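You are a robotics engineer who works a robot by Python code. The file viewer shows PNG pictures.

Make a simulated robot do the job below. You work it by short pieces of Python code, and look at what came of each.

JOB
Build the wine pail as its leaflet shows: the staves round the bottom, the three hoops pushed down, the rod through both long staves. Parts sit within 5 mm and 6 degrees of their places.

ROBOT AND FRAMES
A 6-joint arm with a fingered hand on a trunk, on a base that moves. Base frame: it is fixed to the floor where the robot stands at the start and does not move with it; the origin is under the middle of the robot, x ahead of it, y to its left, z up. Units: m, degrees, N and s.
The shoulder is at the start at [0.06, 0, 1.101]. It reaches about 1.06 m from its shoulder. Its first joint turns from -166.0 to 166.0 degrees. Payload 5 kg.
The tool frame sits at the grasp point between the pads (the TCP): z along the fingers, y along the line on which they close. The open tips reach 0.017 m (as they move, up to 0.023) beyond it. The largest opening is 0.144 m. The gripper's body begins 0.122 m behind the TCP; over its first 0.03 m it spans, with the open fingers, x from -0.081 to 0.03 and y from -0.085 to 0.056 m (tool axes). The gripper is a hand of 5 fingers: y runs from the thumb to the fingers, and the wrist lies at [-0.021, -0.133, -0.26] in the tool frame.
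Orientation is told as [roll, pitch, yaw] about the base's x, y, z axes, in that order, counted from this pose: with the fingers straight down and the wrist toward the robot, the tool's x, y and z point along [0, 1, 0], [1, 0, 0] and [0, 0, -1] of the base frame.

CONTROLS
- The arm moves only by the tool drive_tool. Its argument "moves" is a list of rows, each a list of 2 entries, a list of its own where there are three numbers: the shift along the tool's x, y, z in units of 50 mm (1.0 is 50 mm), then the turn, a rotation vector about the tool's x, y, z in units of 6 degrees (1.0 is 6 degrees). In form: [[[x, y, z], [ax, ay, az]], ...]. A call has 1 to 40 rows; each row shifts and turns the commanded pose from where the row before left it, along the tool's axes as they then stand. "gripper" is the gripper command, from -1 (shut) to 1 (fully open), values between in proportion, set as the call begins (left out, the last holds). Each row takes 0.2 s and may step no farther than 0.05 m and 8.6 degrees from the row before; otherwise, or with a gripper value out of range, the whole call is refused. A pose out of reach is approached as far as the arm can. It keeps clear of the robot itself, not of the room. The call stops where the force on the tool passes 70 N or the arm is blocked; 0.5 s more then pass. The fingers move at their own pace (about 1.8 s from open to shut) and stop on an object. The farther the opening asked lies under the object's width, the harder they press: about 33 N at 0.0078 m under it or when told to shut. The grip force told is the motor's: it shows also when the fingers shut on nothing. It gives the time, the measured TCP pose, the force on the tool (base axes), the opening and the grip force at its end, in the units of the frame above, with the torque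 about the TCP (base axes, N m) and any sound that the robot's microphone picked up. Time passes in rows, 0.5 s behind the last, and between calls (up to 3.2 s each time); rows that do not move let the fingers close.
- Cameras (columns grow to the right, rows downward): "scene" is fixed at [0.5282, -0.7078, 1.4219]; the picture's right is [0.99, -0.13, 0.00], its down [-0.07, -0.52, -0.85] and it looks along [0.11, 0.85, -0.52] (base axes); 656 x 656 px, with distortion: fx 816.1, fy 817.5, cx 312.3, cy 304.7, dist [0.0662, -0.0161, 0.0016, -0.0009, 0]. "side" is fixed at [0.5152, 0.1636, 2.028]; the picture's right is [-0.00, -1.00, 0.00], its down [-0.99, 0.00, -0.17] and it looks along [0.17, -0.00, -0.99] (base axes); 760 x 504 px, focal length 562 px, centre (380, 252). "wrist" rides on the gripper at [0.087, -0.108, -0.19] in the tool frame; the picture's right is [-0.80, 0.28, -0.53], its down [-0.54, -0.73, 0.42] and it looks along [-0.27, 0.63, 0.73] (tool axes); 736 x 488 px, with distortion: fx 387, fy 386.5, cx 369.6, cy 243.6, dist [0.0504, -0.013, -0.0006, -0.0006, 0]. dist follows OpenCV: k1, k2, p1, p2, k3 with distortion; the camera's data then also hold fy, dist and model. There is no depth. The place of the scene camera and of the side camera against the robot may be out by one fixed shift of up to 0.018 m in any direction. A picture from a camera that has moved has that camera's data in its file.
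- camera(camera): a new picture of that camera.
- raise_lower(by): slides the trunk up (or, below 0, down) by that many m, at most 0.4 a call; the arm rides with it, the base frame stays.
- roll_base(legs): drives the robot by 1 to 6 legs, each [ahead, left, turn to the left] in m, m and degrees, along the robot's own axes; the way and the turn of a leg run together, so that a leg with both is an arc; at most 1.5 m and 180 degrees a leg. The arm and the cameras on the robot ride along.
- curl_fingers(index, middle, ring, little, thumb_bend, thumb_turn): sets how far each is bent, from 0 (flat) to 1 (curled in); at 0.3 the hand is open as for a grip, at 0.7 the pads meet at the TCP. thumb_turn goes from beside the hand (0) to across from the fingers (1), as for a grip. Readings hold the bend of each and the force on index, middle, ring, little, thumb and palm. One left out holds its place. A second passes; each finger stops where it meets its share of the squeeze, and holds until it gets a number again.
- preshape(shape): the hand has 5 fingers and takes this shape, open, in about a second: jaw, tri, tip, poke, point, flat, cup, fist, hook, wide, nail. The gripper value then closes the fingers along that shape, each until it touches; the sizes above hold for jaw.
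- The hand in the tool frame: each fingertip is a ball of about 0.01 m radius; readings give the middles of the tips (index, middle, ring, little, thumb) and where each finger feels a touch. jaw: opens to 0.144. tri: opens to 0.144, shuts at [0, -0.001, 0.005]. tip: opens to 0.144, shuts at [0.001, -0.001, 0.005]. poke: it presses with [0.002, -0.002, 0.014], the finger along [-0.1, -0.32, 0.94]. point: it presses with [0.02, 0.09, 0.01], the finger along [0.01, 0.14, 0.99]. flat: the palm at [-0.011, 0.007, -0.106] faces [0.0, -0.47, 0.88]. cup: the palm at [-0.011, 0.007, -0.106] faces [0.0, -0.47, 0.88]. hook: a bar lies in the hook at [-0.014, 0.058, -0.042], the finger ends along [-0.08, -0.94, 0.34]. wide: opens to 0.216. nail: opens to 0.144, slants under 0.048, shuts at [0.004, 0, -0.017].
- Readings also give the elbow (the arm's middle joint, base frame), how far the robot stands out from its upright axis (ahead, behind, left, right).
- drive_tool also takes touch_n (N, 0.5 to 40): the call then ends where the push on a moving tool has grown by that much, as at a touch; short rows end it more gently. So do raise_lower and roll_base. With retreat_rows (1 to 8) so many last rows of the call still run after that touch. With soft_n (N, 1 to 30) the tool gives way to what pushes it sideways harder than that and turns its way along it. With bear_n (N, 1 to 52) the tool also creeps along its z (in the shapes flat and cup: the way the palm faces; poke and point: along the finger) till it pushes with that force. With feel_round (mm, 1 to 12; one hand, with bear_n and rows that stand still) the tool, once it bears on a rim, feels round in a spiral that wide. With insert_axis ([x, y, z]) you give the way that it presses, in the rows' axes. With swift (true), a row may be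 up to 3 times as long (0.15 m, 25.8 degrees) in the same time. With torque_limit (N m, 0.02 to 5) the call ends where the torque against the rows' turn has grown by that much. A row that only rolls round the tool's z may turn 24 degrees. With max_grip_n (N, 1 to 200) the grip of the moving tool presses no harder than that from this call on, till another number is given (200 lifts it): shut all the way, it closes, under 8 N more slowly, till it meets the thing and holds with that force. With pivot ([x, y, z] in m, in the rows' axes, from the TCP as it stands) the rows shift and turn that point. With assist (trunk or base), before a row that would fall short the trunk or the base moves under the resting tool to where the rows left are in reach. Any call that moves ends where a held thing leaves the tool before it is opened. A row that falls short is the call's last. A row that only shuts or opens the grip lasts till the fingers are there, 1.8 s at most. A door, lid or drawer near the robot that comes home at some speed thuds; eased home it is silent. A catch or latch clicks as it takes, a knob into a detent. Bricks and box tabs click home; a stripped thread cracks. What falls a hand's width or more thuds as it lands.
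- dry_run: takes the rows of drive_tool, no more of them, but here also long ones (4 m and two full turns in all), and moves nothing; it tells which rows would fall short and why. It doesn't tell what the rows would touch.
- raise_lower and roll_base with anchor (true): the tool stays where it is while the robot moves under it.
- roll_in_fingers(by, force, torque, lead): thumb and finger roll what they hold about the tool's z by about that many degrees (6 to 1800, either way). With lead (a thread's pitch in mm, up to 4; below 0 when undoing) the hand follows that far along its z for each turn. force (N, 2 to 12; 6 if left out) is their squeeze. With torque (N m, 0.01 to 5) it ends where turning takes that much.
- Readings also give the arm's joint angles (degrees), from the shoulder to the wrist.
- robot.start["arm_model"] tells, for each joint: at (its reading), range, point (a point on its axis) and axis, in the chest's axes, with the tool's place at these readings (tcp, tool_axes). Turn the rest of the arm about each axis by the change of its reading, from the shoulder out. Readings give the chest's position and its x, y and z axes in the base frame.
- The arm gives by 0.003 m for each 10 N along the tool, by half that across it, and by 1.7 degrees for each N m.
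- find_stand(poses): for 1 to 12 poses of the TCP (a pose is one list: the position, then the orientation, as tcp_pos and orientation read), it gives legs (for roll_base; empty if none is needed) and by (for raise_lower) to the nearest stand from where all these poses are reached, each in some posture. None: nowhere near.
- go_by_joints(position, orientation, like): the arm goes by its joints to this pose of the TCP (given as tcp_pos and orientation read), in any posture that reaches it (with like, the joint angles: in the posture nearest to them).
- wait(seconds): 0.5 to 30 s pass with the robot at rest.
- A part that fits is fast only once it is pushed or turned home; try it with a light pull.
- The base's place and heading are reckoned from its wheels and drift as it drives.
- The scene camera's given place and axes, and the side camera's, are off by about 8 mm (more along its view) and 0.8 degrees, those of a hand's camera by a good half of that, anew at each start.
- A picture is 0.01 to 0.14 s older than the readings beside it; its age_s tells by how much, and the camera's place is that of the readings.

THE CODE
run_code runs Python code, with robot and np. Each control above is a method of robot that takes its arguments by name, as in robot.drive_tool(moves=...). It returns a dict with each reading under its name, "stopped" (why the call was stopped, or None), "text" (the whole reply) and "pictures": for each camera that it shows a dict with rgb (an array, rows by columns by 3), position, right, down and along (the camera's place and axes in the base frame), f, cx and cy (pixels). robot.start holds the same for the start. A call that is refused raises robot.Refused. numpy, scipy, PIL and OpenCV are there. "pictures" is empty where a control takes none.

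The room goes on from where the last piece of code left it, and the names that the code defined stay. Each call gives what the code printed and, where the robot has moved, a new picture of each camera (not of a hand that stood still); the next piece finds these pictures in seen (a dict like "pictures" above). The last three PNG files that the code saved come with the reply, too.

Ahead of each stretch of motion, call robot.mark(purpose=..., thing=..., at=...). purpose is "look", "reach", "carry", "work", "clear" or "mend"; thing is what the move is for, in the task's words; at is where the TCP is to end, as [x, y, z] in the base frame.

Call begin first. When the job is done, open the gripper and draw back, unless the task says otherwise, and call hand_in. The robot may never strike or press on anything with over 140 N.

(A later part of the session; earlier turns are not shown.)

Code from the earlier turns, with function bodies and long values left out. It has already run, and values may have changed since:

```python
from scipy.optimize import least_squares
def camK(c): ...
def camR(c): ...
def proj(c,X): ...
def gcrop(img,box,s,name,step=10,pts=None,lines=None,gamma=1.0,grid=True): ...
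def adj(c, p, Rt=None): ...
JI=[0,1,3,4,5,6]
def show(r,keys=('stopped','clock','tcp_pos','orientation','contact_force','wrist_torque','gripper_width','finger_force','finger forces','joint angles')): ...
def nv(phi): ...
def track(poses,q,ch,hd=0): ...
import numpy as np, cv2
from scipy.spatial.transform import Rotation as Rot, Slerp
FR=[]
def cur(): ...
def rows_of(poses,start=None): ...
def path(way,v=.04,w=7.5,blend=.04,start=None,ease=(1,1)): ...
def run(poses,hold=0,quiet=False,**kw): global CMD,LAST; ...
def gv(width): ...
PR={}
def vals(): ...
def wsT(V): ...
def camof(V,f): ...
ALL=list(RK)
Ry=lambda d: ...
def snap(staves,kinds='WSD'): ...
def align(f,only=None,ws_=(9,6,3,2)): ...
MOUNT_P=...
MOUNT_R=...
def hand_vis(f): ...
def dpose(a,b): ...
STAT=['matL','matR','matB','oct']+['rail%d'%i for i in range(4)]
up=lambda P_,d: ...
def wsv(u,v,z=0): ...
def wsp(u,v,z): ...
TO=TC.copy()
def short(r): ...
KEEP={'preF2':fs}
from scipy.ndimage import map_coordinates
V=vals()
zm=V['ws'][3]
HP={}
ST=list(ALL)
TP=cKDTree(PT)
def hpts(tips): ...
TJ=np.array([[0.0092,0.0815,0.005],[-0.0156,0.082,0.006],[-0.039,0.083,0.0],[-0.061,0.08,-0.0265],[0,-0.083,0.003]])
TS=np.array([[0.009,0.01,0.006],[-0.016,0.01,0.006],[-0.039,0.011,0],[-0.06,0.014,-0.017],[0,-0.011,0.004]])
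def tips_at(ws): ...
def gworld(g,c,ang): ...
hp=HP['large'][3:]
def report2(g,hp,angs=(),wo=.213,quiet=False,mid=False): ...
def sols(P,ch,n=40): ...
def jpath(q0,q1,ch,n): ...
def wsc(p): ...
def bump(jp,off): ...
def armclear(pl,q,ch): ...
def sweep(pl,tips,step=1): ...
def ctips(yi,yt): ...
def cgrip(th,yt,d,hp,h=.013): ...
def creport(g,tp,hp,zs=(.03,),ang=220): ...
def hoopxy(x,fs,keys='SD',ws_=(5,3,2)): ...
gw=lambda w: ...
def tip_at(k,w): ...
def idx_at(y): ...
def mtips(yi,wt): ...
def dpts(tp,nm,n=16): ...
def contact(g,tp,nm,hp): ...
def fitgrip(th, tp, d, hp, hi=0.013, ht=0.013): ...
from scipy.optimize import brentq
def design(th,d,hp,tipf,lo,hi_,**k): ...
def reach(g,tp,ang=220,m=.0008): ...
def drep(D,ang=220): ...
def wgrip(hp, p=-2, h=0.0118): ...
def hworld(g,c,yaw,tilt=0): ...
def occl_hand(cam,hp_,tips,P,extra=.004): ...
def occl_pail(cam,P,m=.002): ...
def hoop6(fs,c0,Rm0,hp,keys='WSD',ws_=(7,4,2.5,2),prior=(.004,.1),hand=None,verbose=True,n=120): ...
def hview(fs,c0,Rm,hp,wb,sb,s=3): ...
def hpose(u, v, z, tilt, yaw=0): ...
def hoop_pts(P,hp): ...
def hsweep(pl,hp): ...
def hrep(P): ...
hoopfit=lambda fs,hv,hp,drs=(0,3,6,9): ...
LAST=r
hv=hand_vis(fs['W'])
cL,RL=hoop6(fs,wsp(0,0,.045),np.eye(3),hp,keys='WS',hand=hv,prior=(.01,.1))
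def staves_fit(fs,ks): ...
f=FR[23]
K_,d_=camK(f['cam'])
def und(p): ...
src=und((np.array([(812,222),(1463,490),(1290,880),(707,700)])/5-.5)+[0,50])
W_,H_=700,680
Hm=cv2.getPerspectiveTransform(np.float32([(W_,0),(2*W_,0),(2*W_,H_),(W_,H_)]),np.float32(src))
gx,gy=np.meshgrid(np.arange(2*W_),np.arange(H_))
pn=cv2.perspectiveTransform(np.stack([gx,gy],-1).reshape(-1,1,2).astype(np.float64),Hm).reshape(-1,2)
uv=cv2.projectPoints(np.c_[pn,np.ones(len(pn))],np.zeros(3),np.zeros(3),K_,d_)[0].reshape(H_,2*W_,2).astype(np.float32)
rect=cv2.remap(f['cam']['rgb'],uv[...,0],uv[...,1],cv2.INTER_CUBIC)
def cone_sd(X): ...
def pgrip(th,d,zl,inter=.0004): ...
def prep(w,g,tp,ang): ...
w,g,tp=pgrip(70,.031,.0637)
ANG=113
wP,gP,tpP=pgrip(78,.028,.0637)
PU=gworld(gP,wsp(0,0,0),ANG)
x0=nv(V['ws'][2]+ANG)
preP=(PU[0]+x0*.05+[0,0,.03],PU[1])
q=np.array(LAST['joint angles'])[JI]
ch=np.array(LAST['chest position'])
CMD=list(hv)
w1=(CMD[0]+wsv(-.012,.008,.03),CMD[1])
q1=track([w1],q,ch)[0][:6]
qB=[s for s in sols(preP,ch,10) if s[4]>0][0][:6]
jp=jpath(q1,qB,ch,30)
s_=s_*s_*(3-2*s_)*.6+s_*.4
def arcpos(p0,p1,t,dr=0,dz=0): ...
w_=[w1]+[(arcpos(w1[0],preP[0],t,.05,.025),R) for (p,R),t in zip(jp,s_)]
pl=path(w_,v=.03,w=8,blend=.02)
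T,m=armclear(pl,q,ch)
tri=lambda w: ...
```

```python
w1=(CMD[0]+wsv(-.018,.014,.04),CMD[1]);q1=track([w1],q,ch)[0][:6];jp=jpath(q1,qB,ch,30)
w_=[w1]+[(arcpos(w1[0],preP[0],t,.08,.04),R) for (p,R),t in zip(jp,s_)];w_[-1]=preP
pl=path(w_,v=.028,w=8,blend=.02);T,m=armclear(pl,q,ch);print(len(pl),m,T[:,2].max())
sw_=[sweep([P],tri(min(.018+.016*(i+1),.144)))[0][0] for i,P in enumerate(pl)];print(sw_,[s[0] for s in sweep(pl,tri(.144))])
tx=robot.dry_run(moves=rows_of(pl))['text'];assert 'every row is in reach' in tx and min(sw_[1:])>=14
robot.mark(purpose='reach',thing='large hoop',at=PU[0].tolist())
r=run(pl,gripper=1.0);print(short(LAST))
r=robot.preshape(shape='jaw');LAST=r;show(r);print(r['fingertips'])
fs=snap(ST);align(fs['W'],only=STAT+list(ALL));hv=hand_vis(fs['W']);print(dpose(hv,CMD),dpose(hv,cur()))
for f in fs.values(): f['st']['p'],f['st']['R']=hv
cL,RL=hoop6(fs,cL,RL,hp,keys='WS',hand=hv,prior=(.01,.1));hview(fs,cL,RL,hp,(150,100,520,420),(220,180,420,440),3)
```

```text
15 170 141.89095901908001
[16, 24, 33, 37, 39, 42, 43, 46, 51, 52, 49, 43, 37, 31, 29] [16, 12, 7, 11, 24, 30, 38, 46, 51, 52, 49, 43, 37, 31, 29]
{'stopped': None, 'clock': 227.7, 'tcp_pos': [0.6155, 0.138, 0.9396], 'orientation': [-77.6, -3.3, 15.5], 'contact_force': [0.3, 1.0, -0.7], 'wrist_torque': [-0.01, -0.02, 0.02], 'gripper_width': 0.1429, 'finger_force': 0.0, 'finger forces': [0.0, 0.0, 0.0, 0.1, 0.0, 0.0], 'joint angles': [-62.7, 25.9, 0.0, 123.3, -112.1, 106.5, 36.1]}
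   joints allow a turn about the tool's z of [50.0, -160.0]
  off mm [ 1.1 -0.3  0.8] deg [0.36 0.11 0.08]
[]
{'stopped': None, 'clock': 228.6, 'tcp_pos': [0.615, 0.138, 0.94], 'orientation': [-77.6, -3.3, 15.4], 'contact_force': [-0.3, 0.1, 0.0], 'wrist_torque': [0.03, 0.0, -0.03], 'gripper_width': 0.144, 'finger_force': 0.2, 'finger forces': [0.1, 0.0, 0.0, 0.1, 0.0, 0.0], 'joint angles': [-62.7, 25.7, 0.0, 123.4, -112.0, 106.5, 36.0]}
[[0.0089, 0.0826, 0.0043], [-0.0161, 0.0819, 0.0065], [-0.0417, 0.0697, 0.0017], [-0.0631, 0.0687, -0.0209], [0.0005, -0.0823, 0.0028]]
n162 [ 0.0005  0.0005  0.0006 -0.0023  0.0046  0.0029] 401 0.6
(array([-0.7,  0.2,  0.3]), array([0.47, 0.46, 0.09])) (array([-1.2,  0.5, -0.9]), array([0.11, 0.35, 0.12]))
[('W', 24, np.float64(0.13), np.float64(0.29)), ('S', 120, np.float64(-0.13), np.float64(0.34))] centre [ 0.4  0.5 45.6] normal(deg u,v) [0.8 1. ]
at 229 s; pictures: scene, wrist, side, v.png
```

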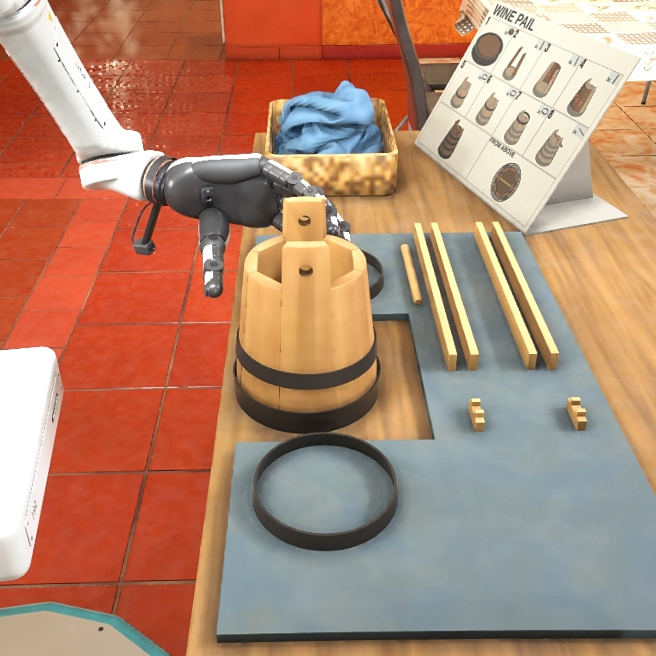

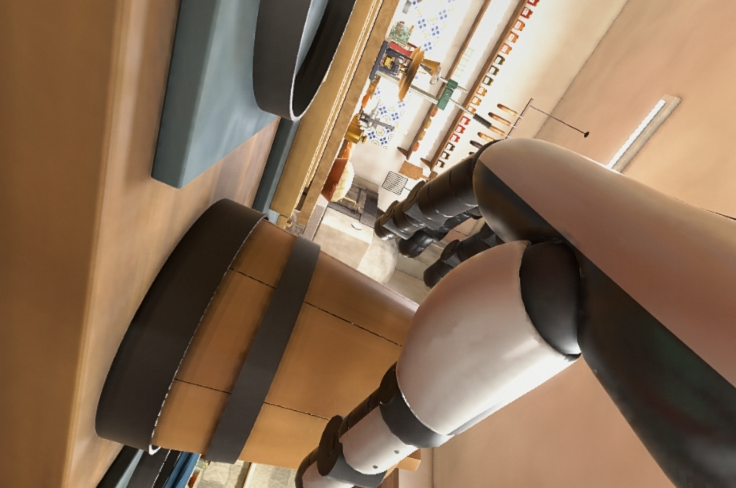

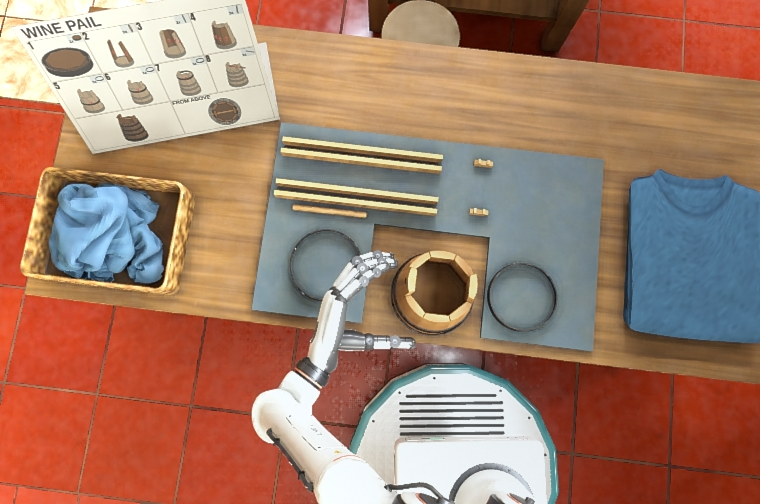

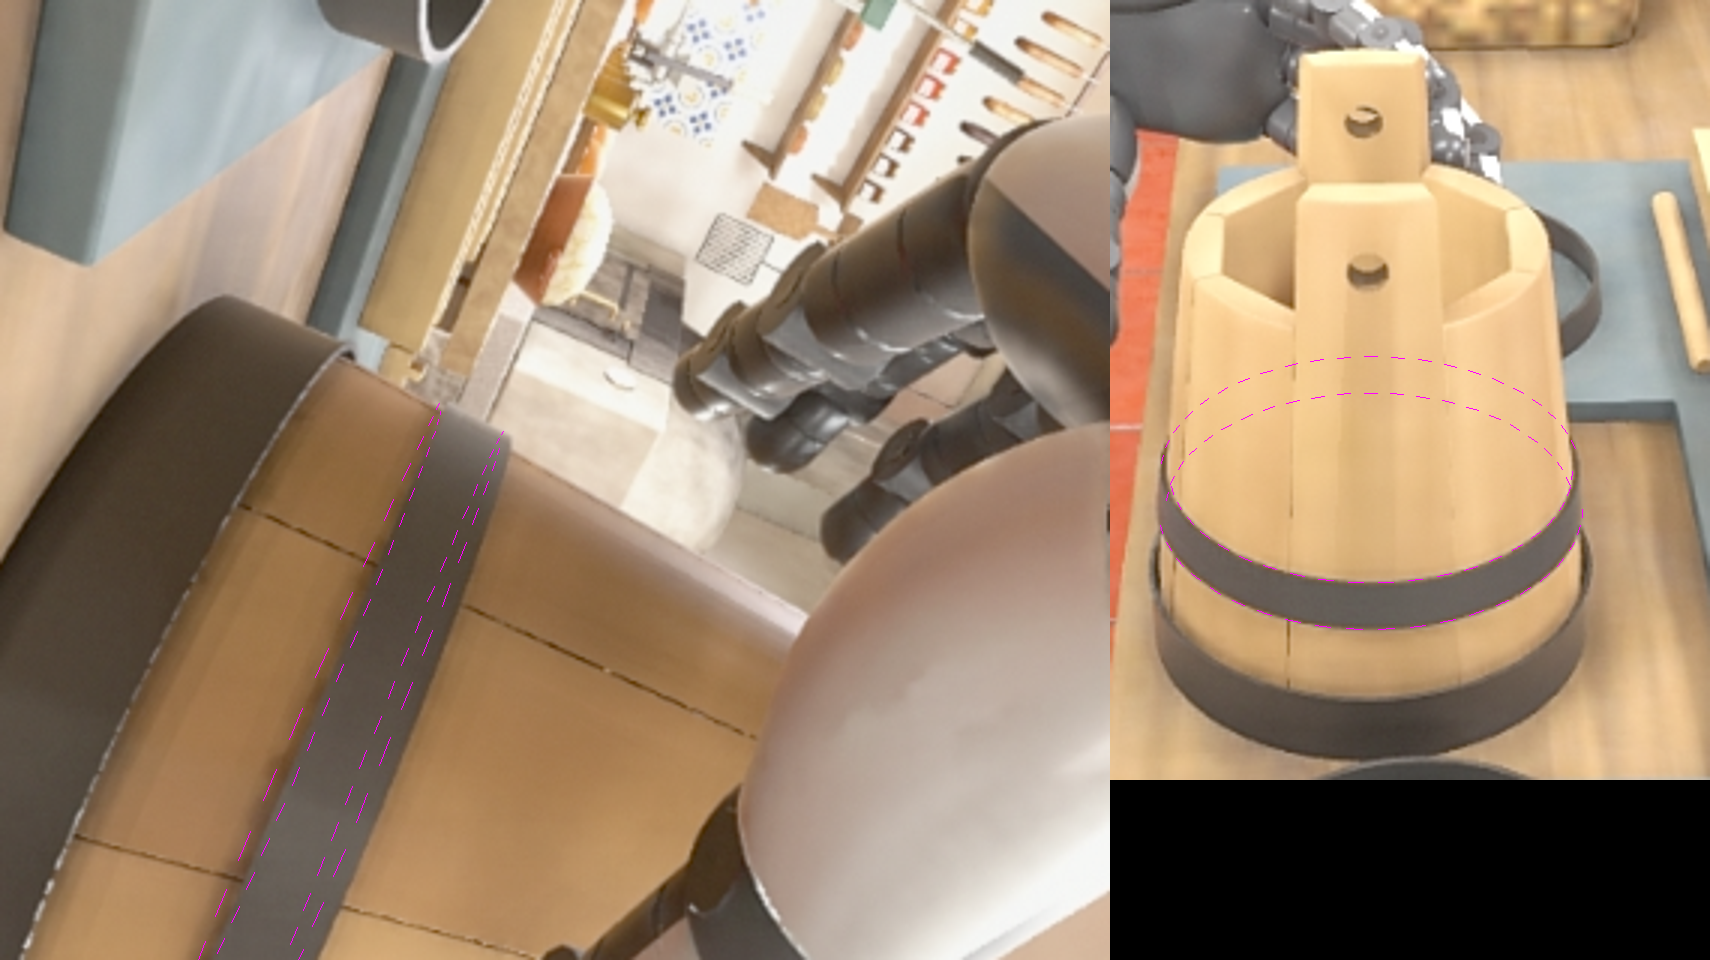

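```python
def edge_find(img,uv,nn,w,pol,thr=5):
    g=img.astype(float).mean(2);s=np.arange(-w-1.5,w+1.51,.25);out=[]
    for i in range(len(uv)):
        if not(8<uv[i,0]<img.shape[1]-8 and 8<uv[i,1]<img.shape[0]-8): continue
        q=uv[i]+s[:,None]*nn[i];L=map_coordinates(g,[q[:,1],q[:,0]],order=1);gr=L[4:]-L[:-4];gr=np.abs(gr) if pol==0 else gr*pol;k=gr.argmax()
        if gr[k]<thr or k<2 or k>len(gr)-3: continue
        ww=np.clip(gr[max(k-4,0):k+5]-gr[k]*.4,0,None);sk=(s[2:-2][max(k-4,0):k+5]*ww).sum()/ww.sum();out.append((i,*(uv[i]+sk*nn[i]),*nn[i]))
    return np.array(out).reshape(-1,5)
AA=np.linspace(0,2*np.pi,180,endpoint=False);EE=np.c_[np.cos(AA),np.sin(AA),0*AA]
def ring(R_,z,tl=(0,0),c=(0,0)): return wsp(0,0,0)+(np.c_[EE[:,:2]*R_+c,z-R_*(EE[:,0]*tl[0]+EE[:,1]*tl[1])])@wsT(V)[1].T
def camd(c,y):
    Rr=Rot.from_rotvec(y[3:6]).as_matrix();d=dict(c);d['position']=c['position']+y[:3]
    for k in ('right','down','along'): d[k]=Rr@c[k]
    return d
def sidefit(fs,hoops,ws_=(8,5,3,2,2),useS=True,show_=True):
    # hoops: {name:[z,tu,tv]} ; returns camera correction and hoop poses
    f=fs['W'];c0=camof(vals(),f);cS=camof(vals(),fs['S']);names=list(hoops);y=np.r_[np.zeros(6),-.011,np.concatenate([hoops[n] for n in names])];y0=y.copy()
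    def feats(y,cam,isW):
        F=[(ring(.0868,y[6]),-1,'pb'),(ring(.0868 if isW and cam['position'][2]-zm<.03 else .0840,.0189),1,'pt')]
        for j,n in enumerate(names):
            z,tu,tv=y[7+3*j:10+3*j];Rto,t,h,dR=HP[n][3:];up_=cam['position'][2]-zm>z+h+.01
            F+=[(ring(Rto+dR,z,(tu,tv)),-1,n+'b'),(ring(Rto-t*up_,z+h,(tu,tv)),1,n+'t')]
        return F
    def sil(cam):
        o=wsp(0,0,0);d=cam['position']-o;D=np.hypot(*d[:2]);a=np.arctan2(d[1],d[0]);zs=np.arange(.024,.155,.003);Rc=.066+.1173*(.1606-d[2]);b=np.arccos(Rc/D);Rz_=.0662+.1173*(.1606-zs)
        return [o+np.c_[Rz_*np.cos(a+s*b),Rz_*np.sin(a+s*b),zs] for s in (1,-1)],zs
    hand=(f['st']['p'],f['st']['R']);tips=np.array(f['st']['tips'])
    for w in ws_:
        OB=[]
        for isW,cam,img in [(1,camd(c0,y),f['cam']['rgb'])]+([(0,cS,fs['S']['cam']['rgb'])] if useS else []):
            for j,(P,sg,nm) in enumerate(feats(y,cam,isW)):
                e=P-wsp(0,0,0);e[:,2]=0;e/=np.linalg.norm(e,axis=1)[:,None];vv=cam['position']-P;vv[:,2]=0;vv/=np.linalg.norm(vv,axis=1)[:,None]
                m=np.where(((e*vv).sum(1)>.2)&~occl_hand(cam,hand,tips,P))[0]
                if not len(m) or (not isW and j<2): continue
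                uv=proj(cam,P[m]);tt=proj(cam,P[m]+np.cross([0,0,1],e[m])*.001)-uv;nn=np.c_[tt[:,1],-tt[:,0]];nn/=np.linalg.norm(nn,axis=1)[:,None];nn*=np.sign(((proj(cam,P[m]+[0,0,.001*sg])-uv)*nn).sum(1))[:,None]
                o=edge_find(img,uv,nn,w if isW else min(w,3),1)
                if len(o): o[:,0]=m[o[:,0].astype(int)];OB.append((isW,j,o))
        cam=camd(c0,y);SL,zs=sil(cam);SO=[]
        for P in SL:
            m=np.where(~occl_hand(cam,hand,tips,P)&np.all([(zs<y[7+3*j]-.004)|(zs>y[7+3*j]+.021) for j in range(len(names))],0))[0];uv=proj(cam,P);tt=uv[-1]-uv[0];nn=np.array([tt[1],-tt[0]])/np.linalg.norm(tt)
            o=edge_find(f['cam']['rgb'],uv[m],np.tile(nn,(len(m),1)),w,0,8)
            if len(o): SO.append((P[m[o[:,0].astype(int)]],o))
        def rs(y,parts=False):
            cam=camd(c0,y);FW,FS=feats(y,cam,1),feats(y,cS,0)
            r=[(((proj(cam if isW else cS,(FW if isW else FS)[j][0][o[:,0].astype(int)])-o[:,1:3])*o[:,3:5]).sum(1)-(.15 if isW else -.1))*.5 for isW,j,o in OB]+[((proj(cam,P)-o[:,1:3])*o[:,3:5]).sum(1)*.6 for P,o in SO]
            return r if parts else np.concatenate(r+[y[:3]/.0015*.5,y[3:6]/.004*.5,[(y[6]+.011)/.001*.5],(y[7:]-y0[7:])*.5/np.tile([.01,.05,.05],len(names))])
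        y=least_squares(rs,y,loss='cauchy',f_scale=.3,x_scale=np.r_[[.001]*3,[.003]*3,.001,np.tile([.001,.01,.01],len(names))]).x
    cam=camd(c0,y);print('cam corr',(y[:3]*1e3).round(1),np.degrees(y[3:6]).round(2),'pan bottom',round(y[6]*1e3,1),[(len(r),round(float(np.median(r))*2,2)) for r in rs(y,True)])
    out={n:y[7+3*j:10+3*j] for j,n in enumerate(names)}
    for n in names: print(n,'z %.1f tilt u,v'%(out[n][0]*1e3),np.degrees(out[n][1:]).round(1))
    if show_:
        L=[proj(cam,P) for P in sil(cam)[0]]
        for P,sg,nm in feats(y,cam,1):
            e=P-wsp(0,0,0);m=(e[:,:2]*(cam['position']-P)[:,:2]).sum(1)>0;uv=proj(cam,P);L+=[[uv[i],uv[(i+1)%180]] for i in range(0,180,2) if m[i]]
        gcrop(f['cam']['rgb'],(60,100,520,488),2.8,'v.png',lines=L,grid=False,gamma=.65)
    ref=adj(dict(position=MOUNT_P,right=MOUNT_R[0],down=MOUNT_R[1],along=MOUNT_R[2]),vals()['calW'],'w');R=camR(cam).T@camR(ref)
    return out,(cam['position']-R@ref['position'],R)
PR[fs['W']['n']][0]=np.zeros(6)
HZ,hv=sidefit(fs,{'large':[.0467,.03,.007]});print(dpose(hv,CMD),dpose(hv,cur()));KEEP['side1']=fs
```

```text
cam corr [ 1.2 -1.1  0.9] [0.11 0.   0.01] pan bottom -10.0 [(63, 0.04), (63, 0.07), (12, -1.8), (63, -0.07), (73, -0.14), (73, -0.01), (17, -0.11), (36, 0.01)]
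large z 47.7 tilt u,v [ 1.7 -0.3]
(array([ 0.1, -0.4,  1.2]), array([0.54, 0.13, 0.11])) (array([-0.5, -0.1, -0. ]), array([0.18, 0.02, 0.14]))
at 229 s; pictures: v.png
```

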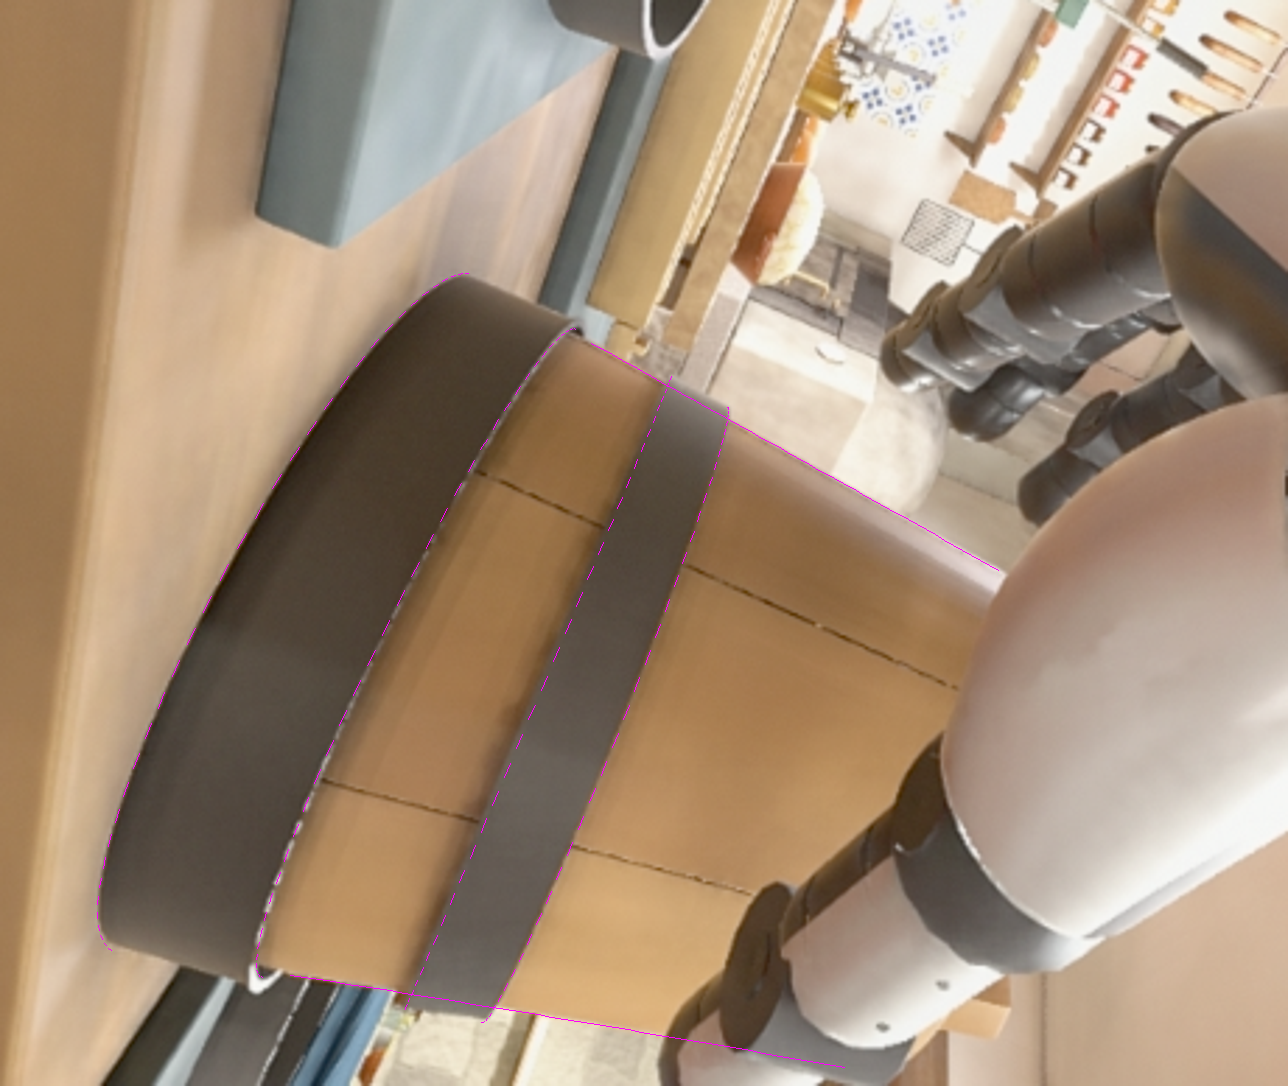

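```python
def ppose(zl,tl,ang,th=78,d=.028,inter=.0003):
    w,g,tp=pgrip(th,d,zl,inter);P=gworld(g,wsp(0,0,0),ang);c=wsp(0,0,zl+.0078)
    Q=Rot.from_rotvec(wsv(-tl[1],tl[0],0)).as_matrix();return w,(c+Q@(P[0]-c),Q@P[1]),tp
wP,PU,tpP=ppose(.0647,HZ['large'][1:]*.7,ANG);print(wP,[wsc(PU[0]+PU[1]@t).round(4) for t in tpP[[0,4]]])
CMD=list(hv);mid=(PU[0]+x0*.012+[0,0,.024],PU[1]);hov=up(PU,.012)
pl=path([mid,hov],v=.012,w=1.5,blend=.01);print(sweep(pl,TJ))
r=run(pl,touch_n=4);print(r['fingertips'])
fs=snap(ST);HZ,hv=sidefit(fs,HZ,ws_=(5,3,2,2));print(dpose(hv,CMD),dpose(hv,cur()))
tpn=np.array(r['fingertips']);X=(hv[0]+tpn@hv[1].T-wsp(0,0,0));print('wall gaps',((cone_sd(X)-.01)*1e3).round(1),'z',(X[:,2]*1e3).round(1))
```

```text
0.14216889638164923 [array([0.0637, 0.0575, 0.0714]), array([-0.0863, -0.0062,  0.0743])]
[(26, 29), (21, 28), (15, 27), (10, 27), (6, 22), (3, 17), (1, 14)]
{'stopped': None, 'clock': 231.3, 'tcp_pos': [0.6278, 0.0913, 0.9212], 'orientation': [-77.6, -2.2, 15.4], 'contact_force': [0.7, -0.1, 0.4], 'wrist_torque': [-0.02, 0.02, 0.01], 'gripper_width': 0.144, 'finger_force': 0.0, 'finger forces': [0.0, 0.1, 0.0, 0.1, 0.0, 0.1], 'joint angles': [-57.6, 24.7, 0.0, 129.1, -113.8, 101.4, 41.8]}
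   joints allow a turn about the tool's z of [60.0, -160.0]
  off mm [-0.   1.3 -0.9] deg [-0.29  0.01 -0.02]
[[0.0089, 0.0826, 0.0043], [-0.0161, 0.0819, 0.0065], [-0.0391, 0.084, 0.0001], [-0.0625, 0.0794, -0.0281], [0.0005, -0.0823, 0.0028]]
cam corr [ 1.6 -1.3  0.3] [-0.01  0.01  0.  ] pan bottom -10.0 [(59, 0.01), (60, 0.08), (47, -0.25), (44, -2.41), (73, -0.12), (73, -0.12), (10, -0.11), (27, 0.04)]
large z 46.8 tilt u,v [1.5 0.4]
(array([ 0.6, -0.7, -0.7]), array([-0.17,  0.09, -0.01])) (array([ 0.6, -2. ,  0.3]), array([0.12, 0.08, 0.01]))
wall gaps [ 2.7  1.9  6.1 12.6  1.3] z [ 83.1 106.9 130.8 159.6  85.4]
at 231 s; pictures: scene, wrist, side, v.png
```

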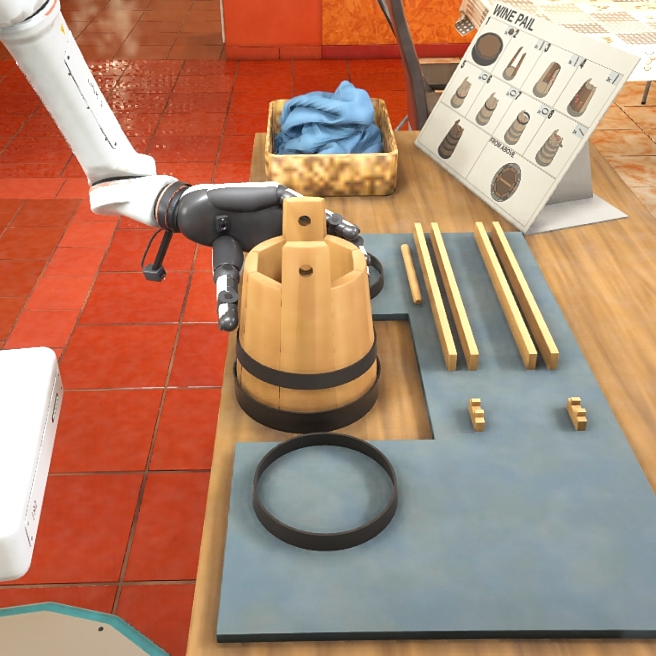

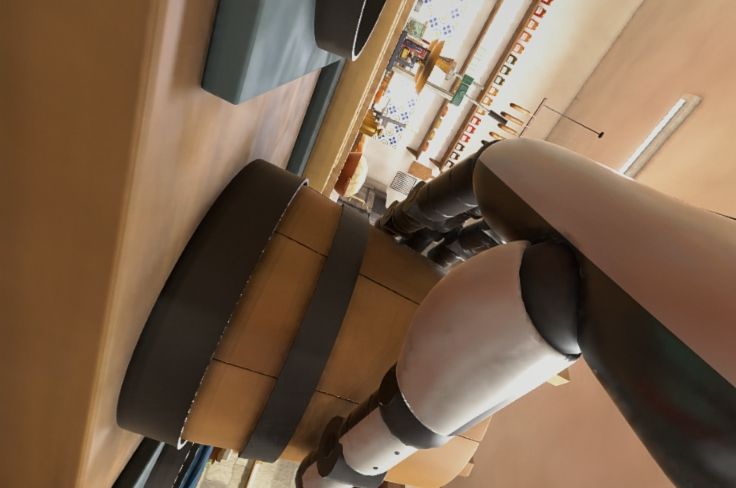

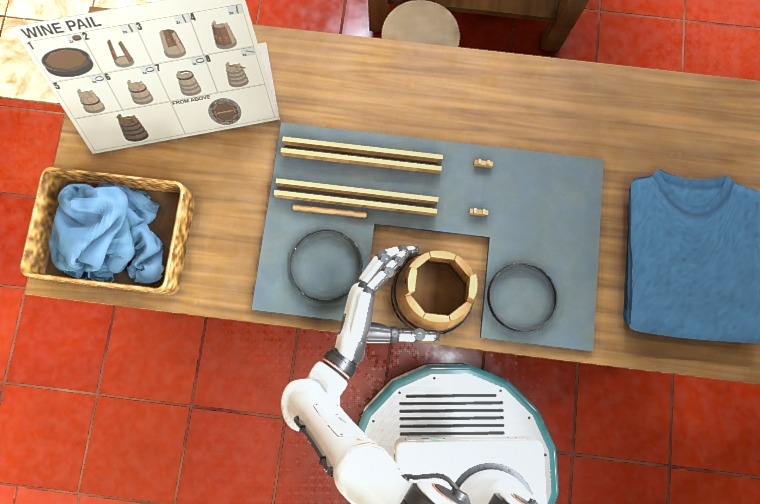

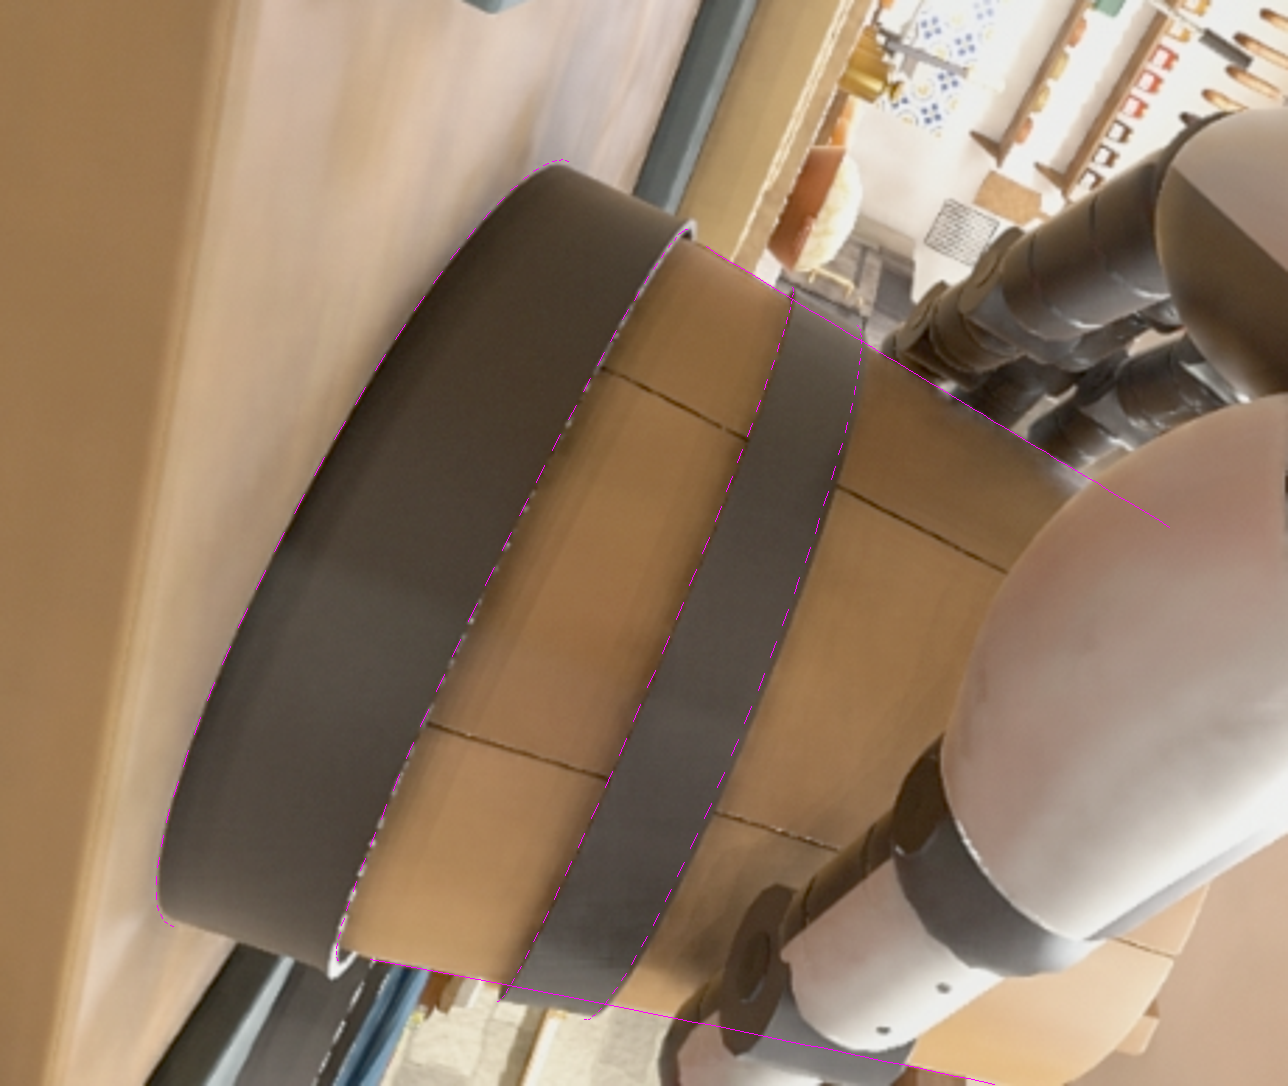

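```python
for n in HP: HP[n][5]=.018;HP[n][6]=.0021
CMD=list(hv);sh=-x0*.002-hv[1][:,1]*.0011
e1=(hv[0]+sh+[0,0,-.008],hv[1]);e2=(hv[0]+sh+[0,0,-.0175],hv[1])
X=(e2[0]+[0,0,.005]+tpn@e2[1].T-wsp(0,0,0));print('wall gaps at contact',((cone_sd(X)-[.0096,.0096,.0096,.009,.0105])*1e3).round(1),'z',(X[:,2]*1e3).round(1))
robot.mark(purpose='work',thing='large hoop',at=up(e2,.003)[0].tolist())
pl=path([e1],v=.004,ease=(1,0))+path([e2],v=.0012,start=e1,ease=(0,0))
r=run(pl,hold=2,touch_n=7);print(r['fingertips'])
fs=snap(ST);HZ,hv=sidefit(fs,HZ,ws_=(5,3,2,2));print(dpose(hv,CMD),dpose(hv,cur()))
tpn=np.array(r['fingertips']);X=(hv[0]+tpn@hv[1].T-wsp(0,0,0));print('wall gaps',((cone_sd(X)-.01)*1e3).round(1),'z',(X[:,2]*1e3).round(1))
```

```text
wall gaps at contact [ 0.  -0.7  3.5 10.3 -0.2] z [ 70.5  94.4 118.3 147.1  72.8]
{'stopped': None, 'clock': 234.4, 'tcp_pos': [0.6294, 0.0901, 0.9054], 'orientation': [-77.5, -2.7, 15.6], 'contact_force': [2.2, 2.9, 5.9], 'wrist_torque': [0.05, -0.24, 0.2], 'gripper_width': 0.1355, 'finger_force': 0.1, 'finger forces': [8.4, 0.0, 0.0, 0.0, 2.9, 0.0], 'joint angles': [-57.6, 27.1, 0.0, 129.0, -114.3, 101.1, 44.6]}
   mean force [2.21, 1.56, 5.02]
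   touch [[0.013, 0.0734, 0.0067], None, None, None, [0.0032, -0.0763, 0.007]]
   joints allow a turn about the tool's z of [60.0, -170.0]
  off mm [1.5 3.  1.5] deg [ 0.11 -0.54  0.19]
[[0.0084, 0.0792, 0.0054], [-0.0161, 0.0819, 0.0065], [-0.0391, 0.084, 0.0001], [-0.0625, 0.0794, -0.0281], [-0.0002, -0.0848, 0.0023]]
cam corr [ 1.2 -1.  -0.9] [0.04 0.08 0.  ] pan bottom -10.7 [(59, -0.0), (51, 0.0), (57, -0.31), (32, -0.86), (73, 0.34), (73, 0.27), (7, -0.03), (16, 0.02)]
large z 46.2 tilt u,v [1.3 0.6]
(array([1.6, 2.3, 1.5]), array([ 0.16, -0.43,  0.33])) (array([ 0.1, -0.7,  0. ]), array([0.05, 0.1 , 0.14]))
wall gaps [-1.5  1.1  5.2 11.3  0.6] z [ 67.7  91.5 115.4 144.2  69.3]
at 236 s; pictures: scene, wrist, side, v.png
```

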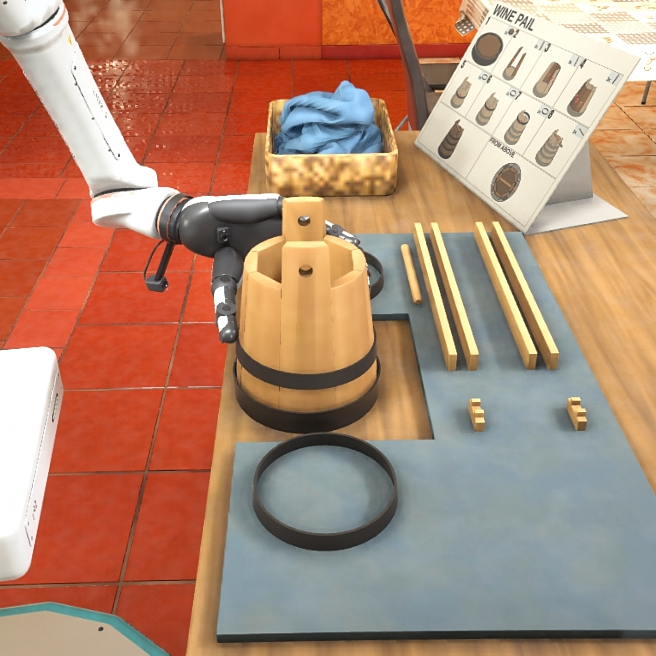

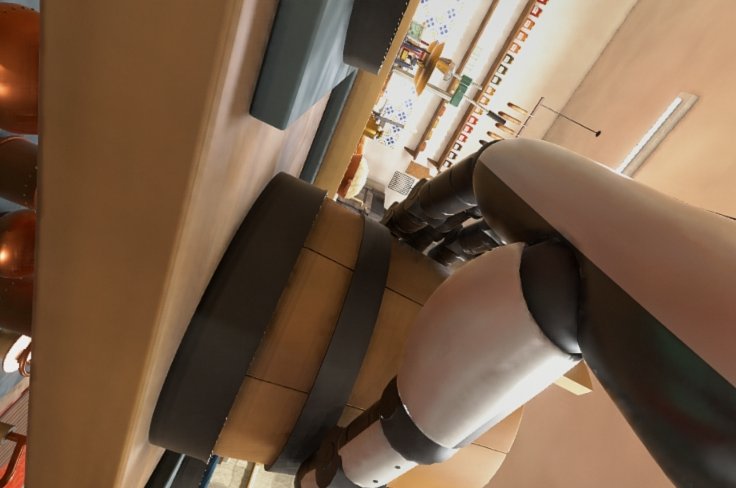

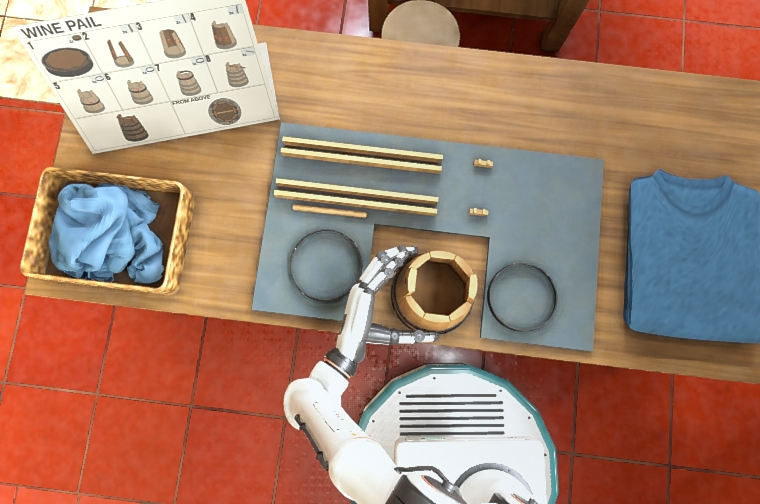

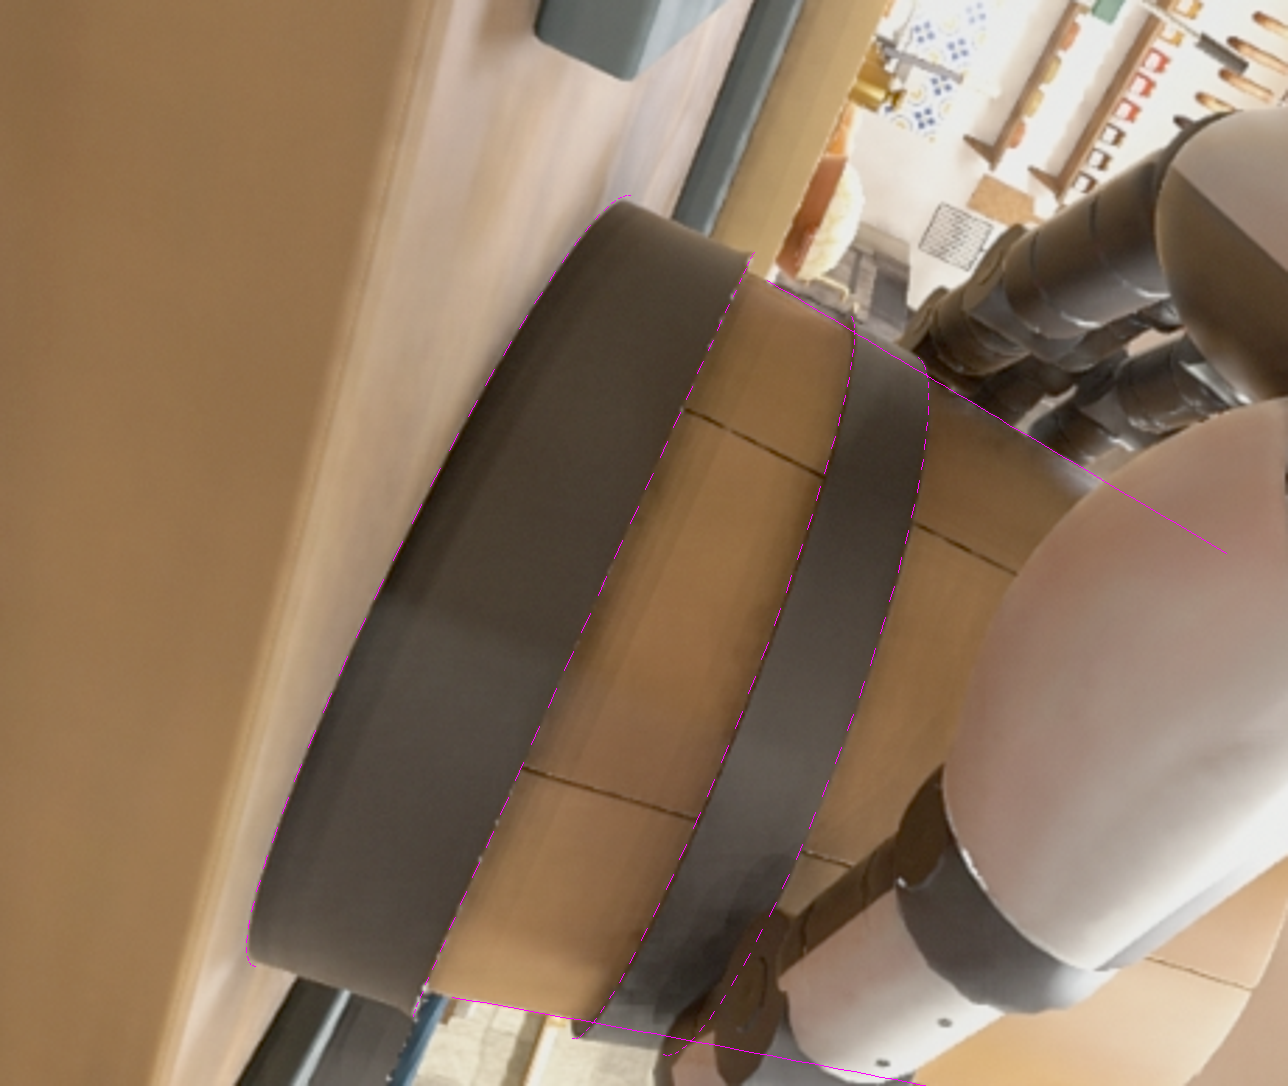

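```python
HP['med'][3]=.0755;HP['small'][3]=.0705;hp=HP['med'][3:]
xM=hoopxy(HP['med'],fs,'SD',(3,2));print(wsc(xM[:3]),wsc(HP['med'][:3]))
CMD=list(hv) if False else CMD
o1=(CMD[0]+x0*.006+[0,0,.016],CMD[1]);o2=(CMD[0]+x0*.082+[0,0,.045],CMD[1])
pl1=path([o1,o2],v=.022,blend=.012);print(sweep(pl1,TJ),sweep([o2],TS))
gW=wgrip(hp,-2,.0128);A=hworld(gW,HP['med'][:3],-10);preA=up(A,.04)
q=np.array(LAST['joint angles'])[JI];ch=np.array(LAST['chest position']);q1=track(pl1,q,ch)[-1][:6];qA=[s for s in sols(preA,ch,12) if s[4]>0][0][:6];print(q1.round(),qA.round())
jp=jpath(q1,qA,ch,30)
w_=[(o2[0]*(1-t)+preA[0]*t+wsv(-.01,.015,.02)*np.sin(np.pi*t),R) for (p,R),t in zip(jp,s_)];w_[-1]=preA
pl2=path(w_,v=.025,w=8,blend=0,start=o2);T,m=armclear(pl2,q1,ch);print(len(pl2),m,T[::3].round(1));print([sweep([P],tri(max(.144-.016*i,.028)))[0] for i,P in enumerate(pl2)])
print(robot.dry_run(moves=rows_of(pl1+pl2))['text'])
```

```text
[0.0339 0.2296 0.    ] [0.0339 0.2292 0.    ]
[(-1, 2), (3, 13), (12, 20), (22, 26), (34, 33), (44, 38), (50, 41)] [(22, 41)]
[ -65.   27.  119. -110.  108.   31.] [-54.  13. 117. -67.  58.  91.]
12 167 [[ -65.2   25.8  118.2 -108.1  107.1   32.5    0.     0.1]
 [ -64.4   21.5  111.7  -94.7   97.4   43.1    0.     0.1]
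 [ -61.    17.5  110.1  -81.4   83.9   60.     0.     0.1]
 [ -56.    14.   114.2  -70.3   65.8   81.4    0.     0.1]]
[(57, 52), (65, 72), (76, 98), (86, 95), (95, 91), (103, 86), (108, 80), (105, 72), (100, 63), (96, 53), (93, 46), (92, 42)]
every row is in reach
fingertips at the last pose, as now bent (base frame): [[0.706, 0.29, 0.887], [0.703, 0.266, 0.887], [0.697, 0.244, 0.893], [0.686, 0.223, 0.919], [0.549, 0.332, 0.884]]
at 238 s; pictures: scene, wrist, side
```

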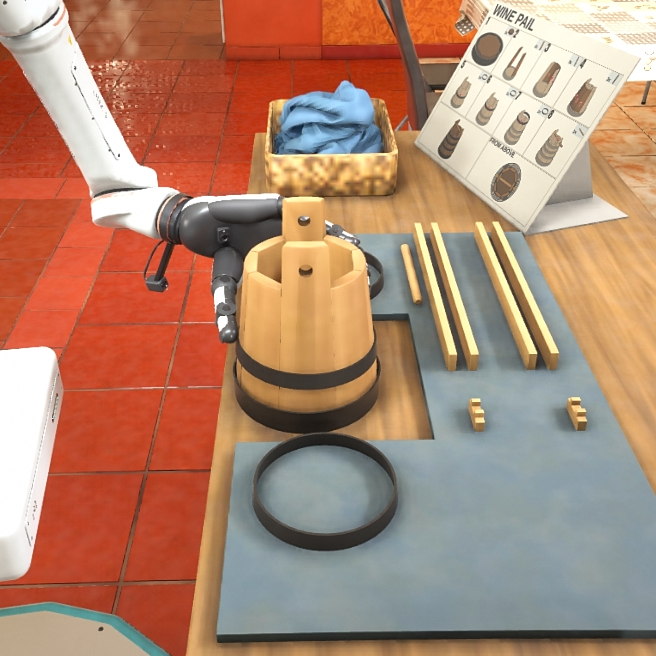

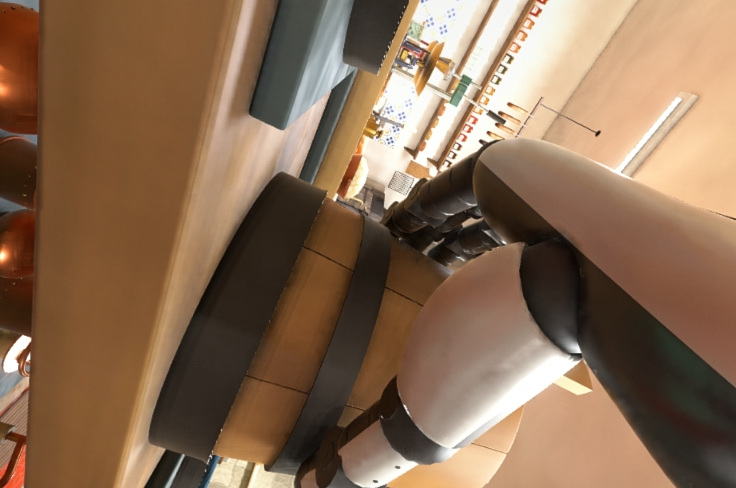

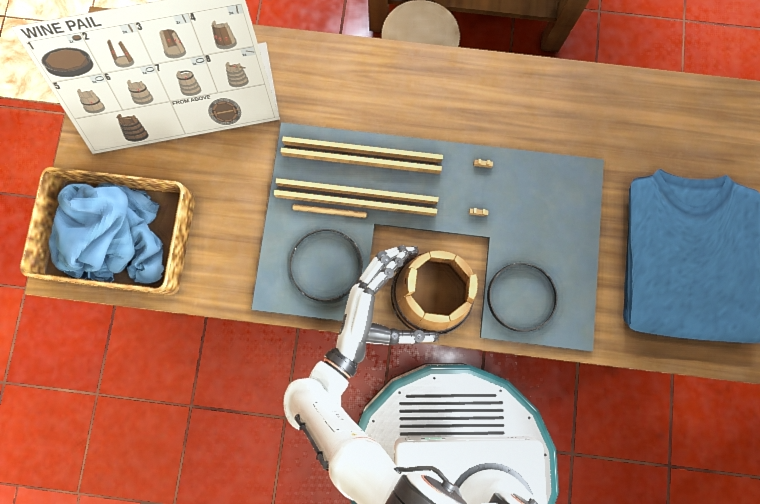

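```python
robot.mark(purpose='clear',thing='large hoop',at=o2[0].tolist())
r=run(pl1,gripper=1.0);assert not r['stopped']
robot.mark(purpose='reach',thing='medium hoop',at=A[0].tolist())
r=robot.preshape(shape='tri');LAST=r
r=run(pl2,gripper=gv(.028));print(short(LAST),r['fingertips'])
fs=snap(ST);align(fs['W'],only=STAT);hv=hand_vis(fs['W']);print(dpose(hv,CMD),dpose(hv,cur()))
for f in fs.values(): f['st']['p'],f['st']['R']=hv
c0,Rm=hoop6(fs,HP['med'][:3],np.eye(3),hp,keys='W',hand=hv,prior=(.001,.01));hview(fs,HP['med'][:3],np.eye(3),hp,(200,130,520,450),(220,170,420,440))
cL,RL=hoop6(fs,wsp(0,0,.0465),RL,HP['large'][3:],keys='S',hand=hv,prior=(.001,.1))
```

```text
{'stopped': None, 'clock': 240.5, 'tcp_pos': [0.607, 0.1673, 0.9481], 'orientation': [-77.5, -2.2, 15.4], 'contact_force': [-0.1, 0.0, 0.2], 'wrist_torque': [0.01, 0.0, -0.02], 'gripper_width': 0.1429, 'finger_force': 0.0, 'finger forces': [0.0, 0.0, 0.1, 0.0, 0.0, 0.1], 'joint angles': [-65.1, 26.5, 0.0, 119.2, -110.3, 108.5, 31.2]}
   joints allow a turn about the tool's z of [50.0, -150.0]
  off mm [ 0.9  1.2 -0.8] deg [-0.02 -0.05 -0.01]
{'stopped': None, 'clock': 244.4, 'tcp_pos': [0.6294, 0.3066, 0.8894], 'orientation': [0.2, -2.3, -17.9], 'contact_force': [-0.4, -0.1, 0.0], 'wrist_torque': [0.01, 0.04, -0.01], 'gripper_width': 0.0285, 'finger_force': 0.1, 'finger forces': [0.0, 0.1, 0.0, 0.0, 0.0, 0.0], 'joint angles': [-54.1, 13.0, 0.0, 116.5, -67.5, 58.1, 91.2]}
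   joints allow a turn about the tool's z of [160.0, -40.0]
  off mm [ 0.5  1.2 -0.1] deg [ 0.1  -0.35 -0.32]
[] [[0.0122, 0.0231, 0.0051], [-0.0125, 0.0243, 0.006], [-0.0351, -0.01, -0.078], [-0.0528, -0.012, -0.0864], [0.0004, -0.0249, 0.0037]]
n171 [-0.001  -0.0001  0.     -0.     -0.0002 -0.0004] 224 0.12
(array([ 0.9,  1.4, -1.1]), array([ 0.06, -0.33, -0.3 ])) (array([ 0.4,  0.2, -1. ]), array([-0.04,  0.02,  0.02]))
[('W', 115, np.float64(0.51), np.float64(0.53))] centre [ 46.5 225.7 -18.3] normal(deg u,v) [-4.9 -0.5]
[('S', 119, np.float64(0.26), np.float64(0.12))] centre [-0.  -0.6 46.8] normal(deg u,v) [1.2 0.4]
at 244 s; pictures: scene, wrist, side, v.png
```

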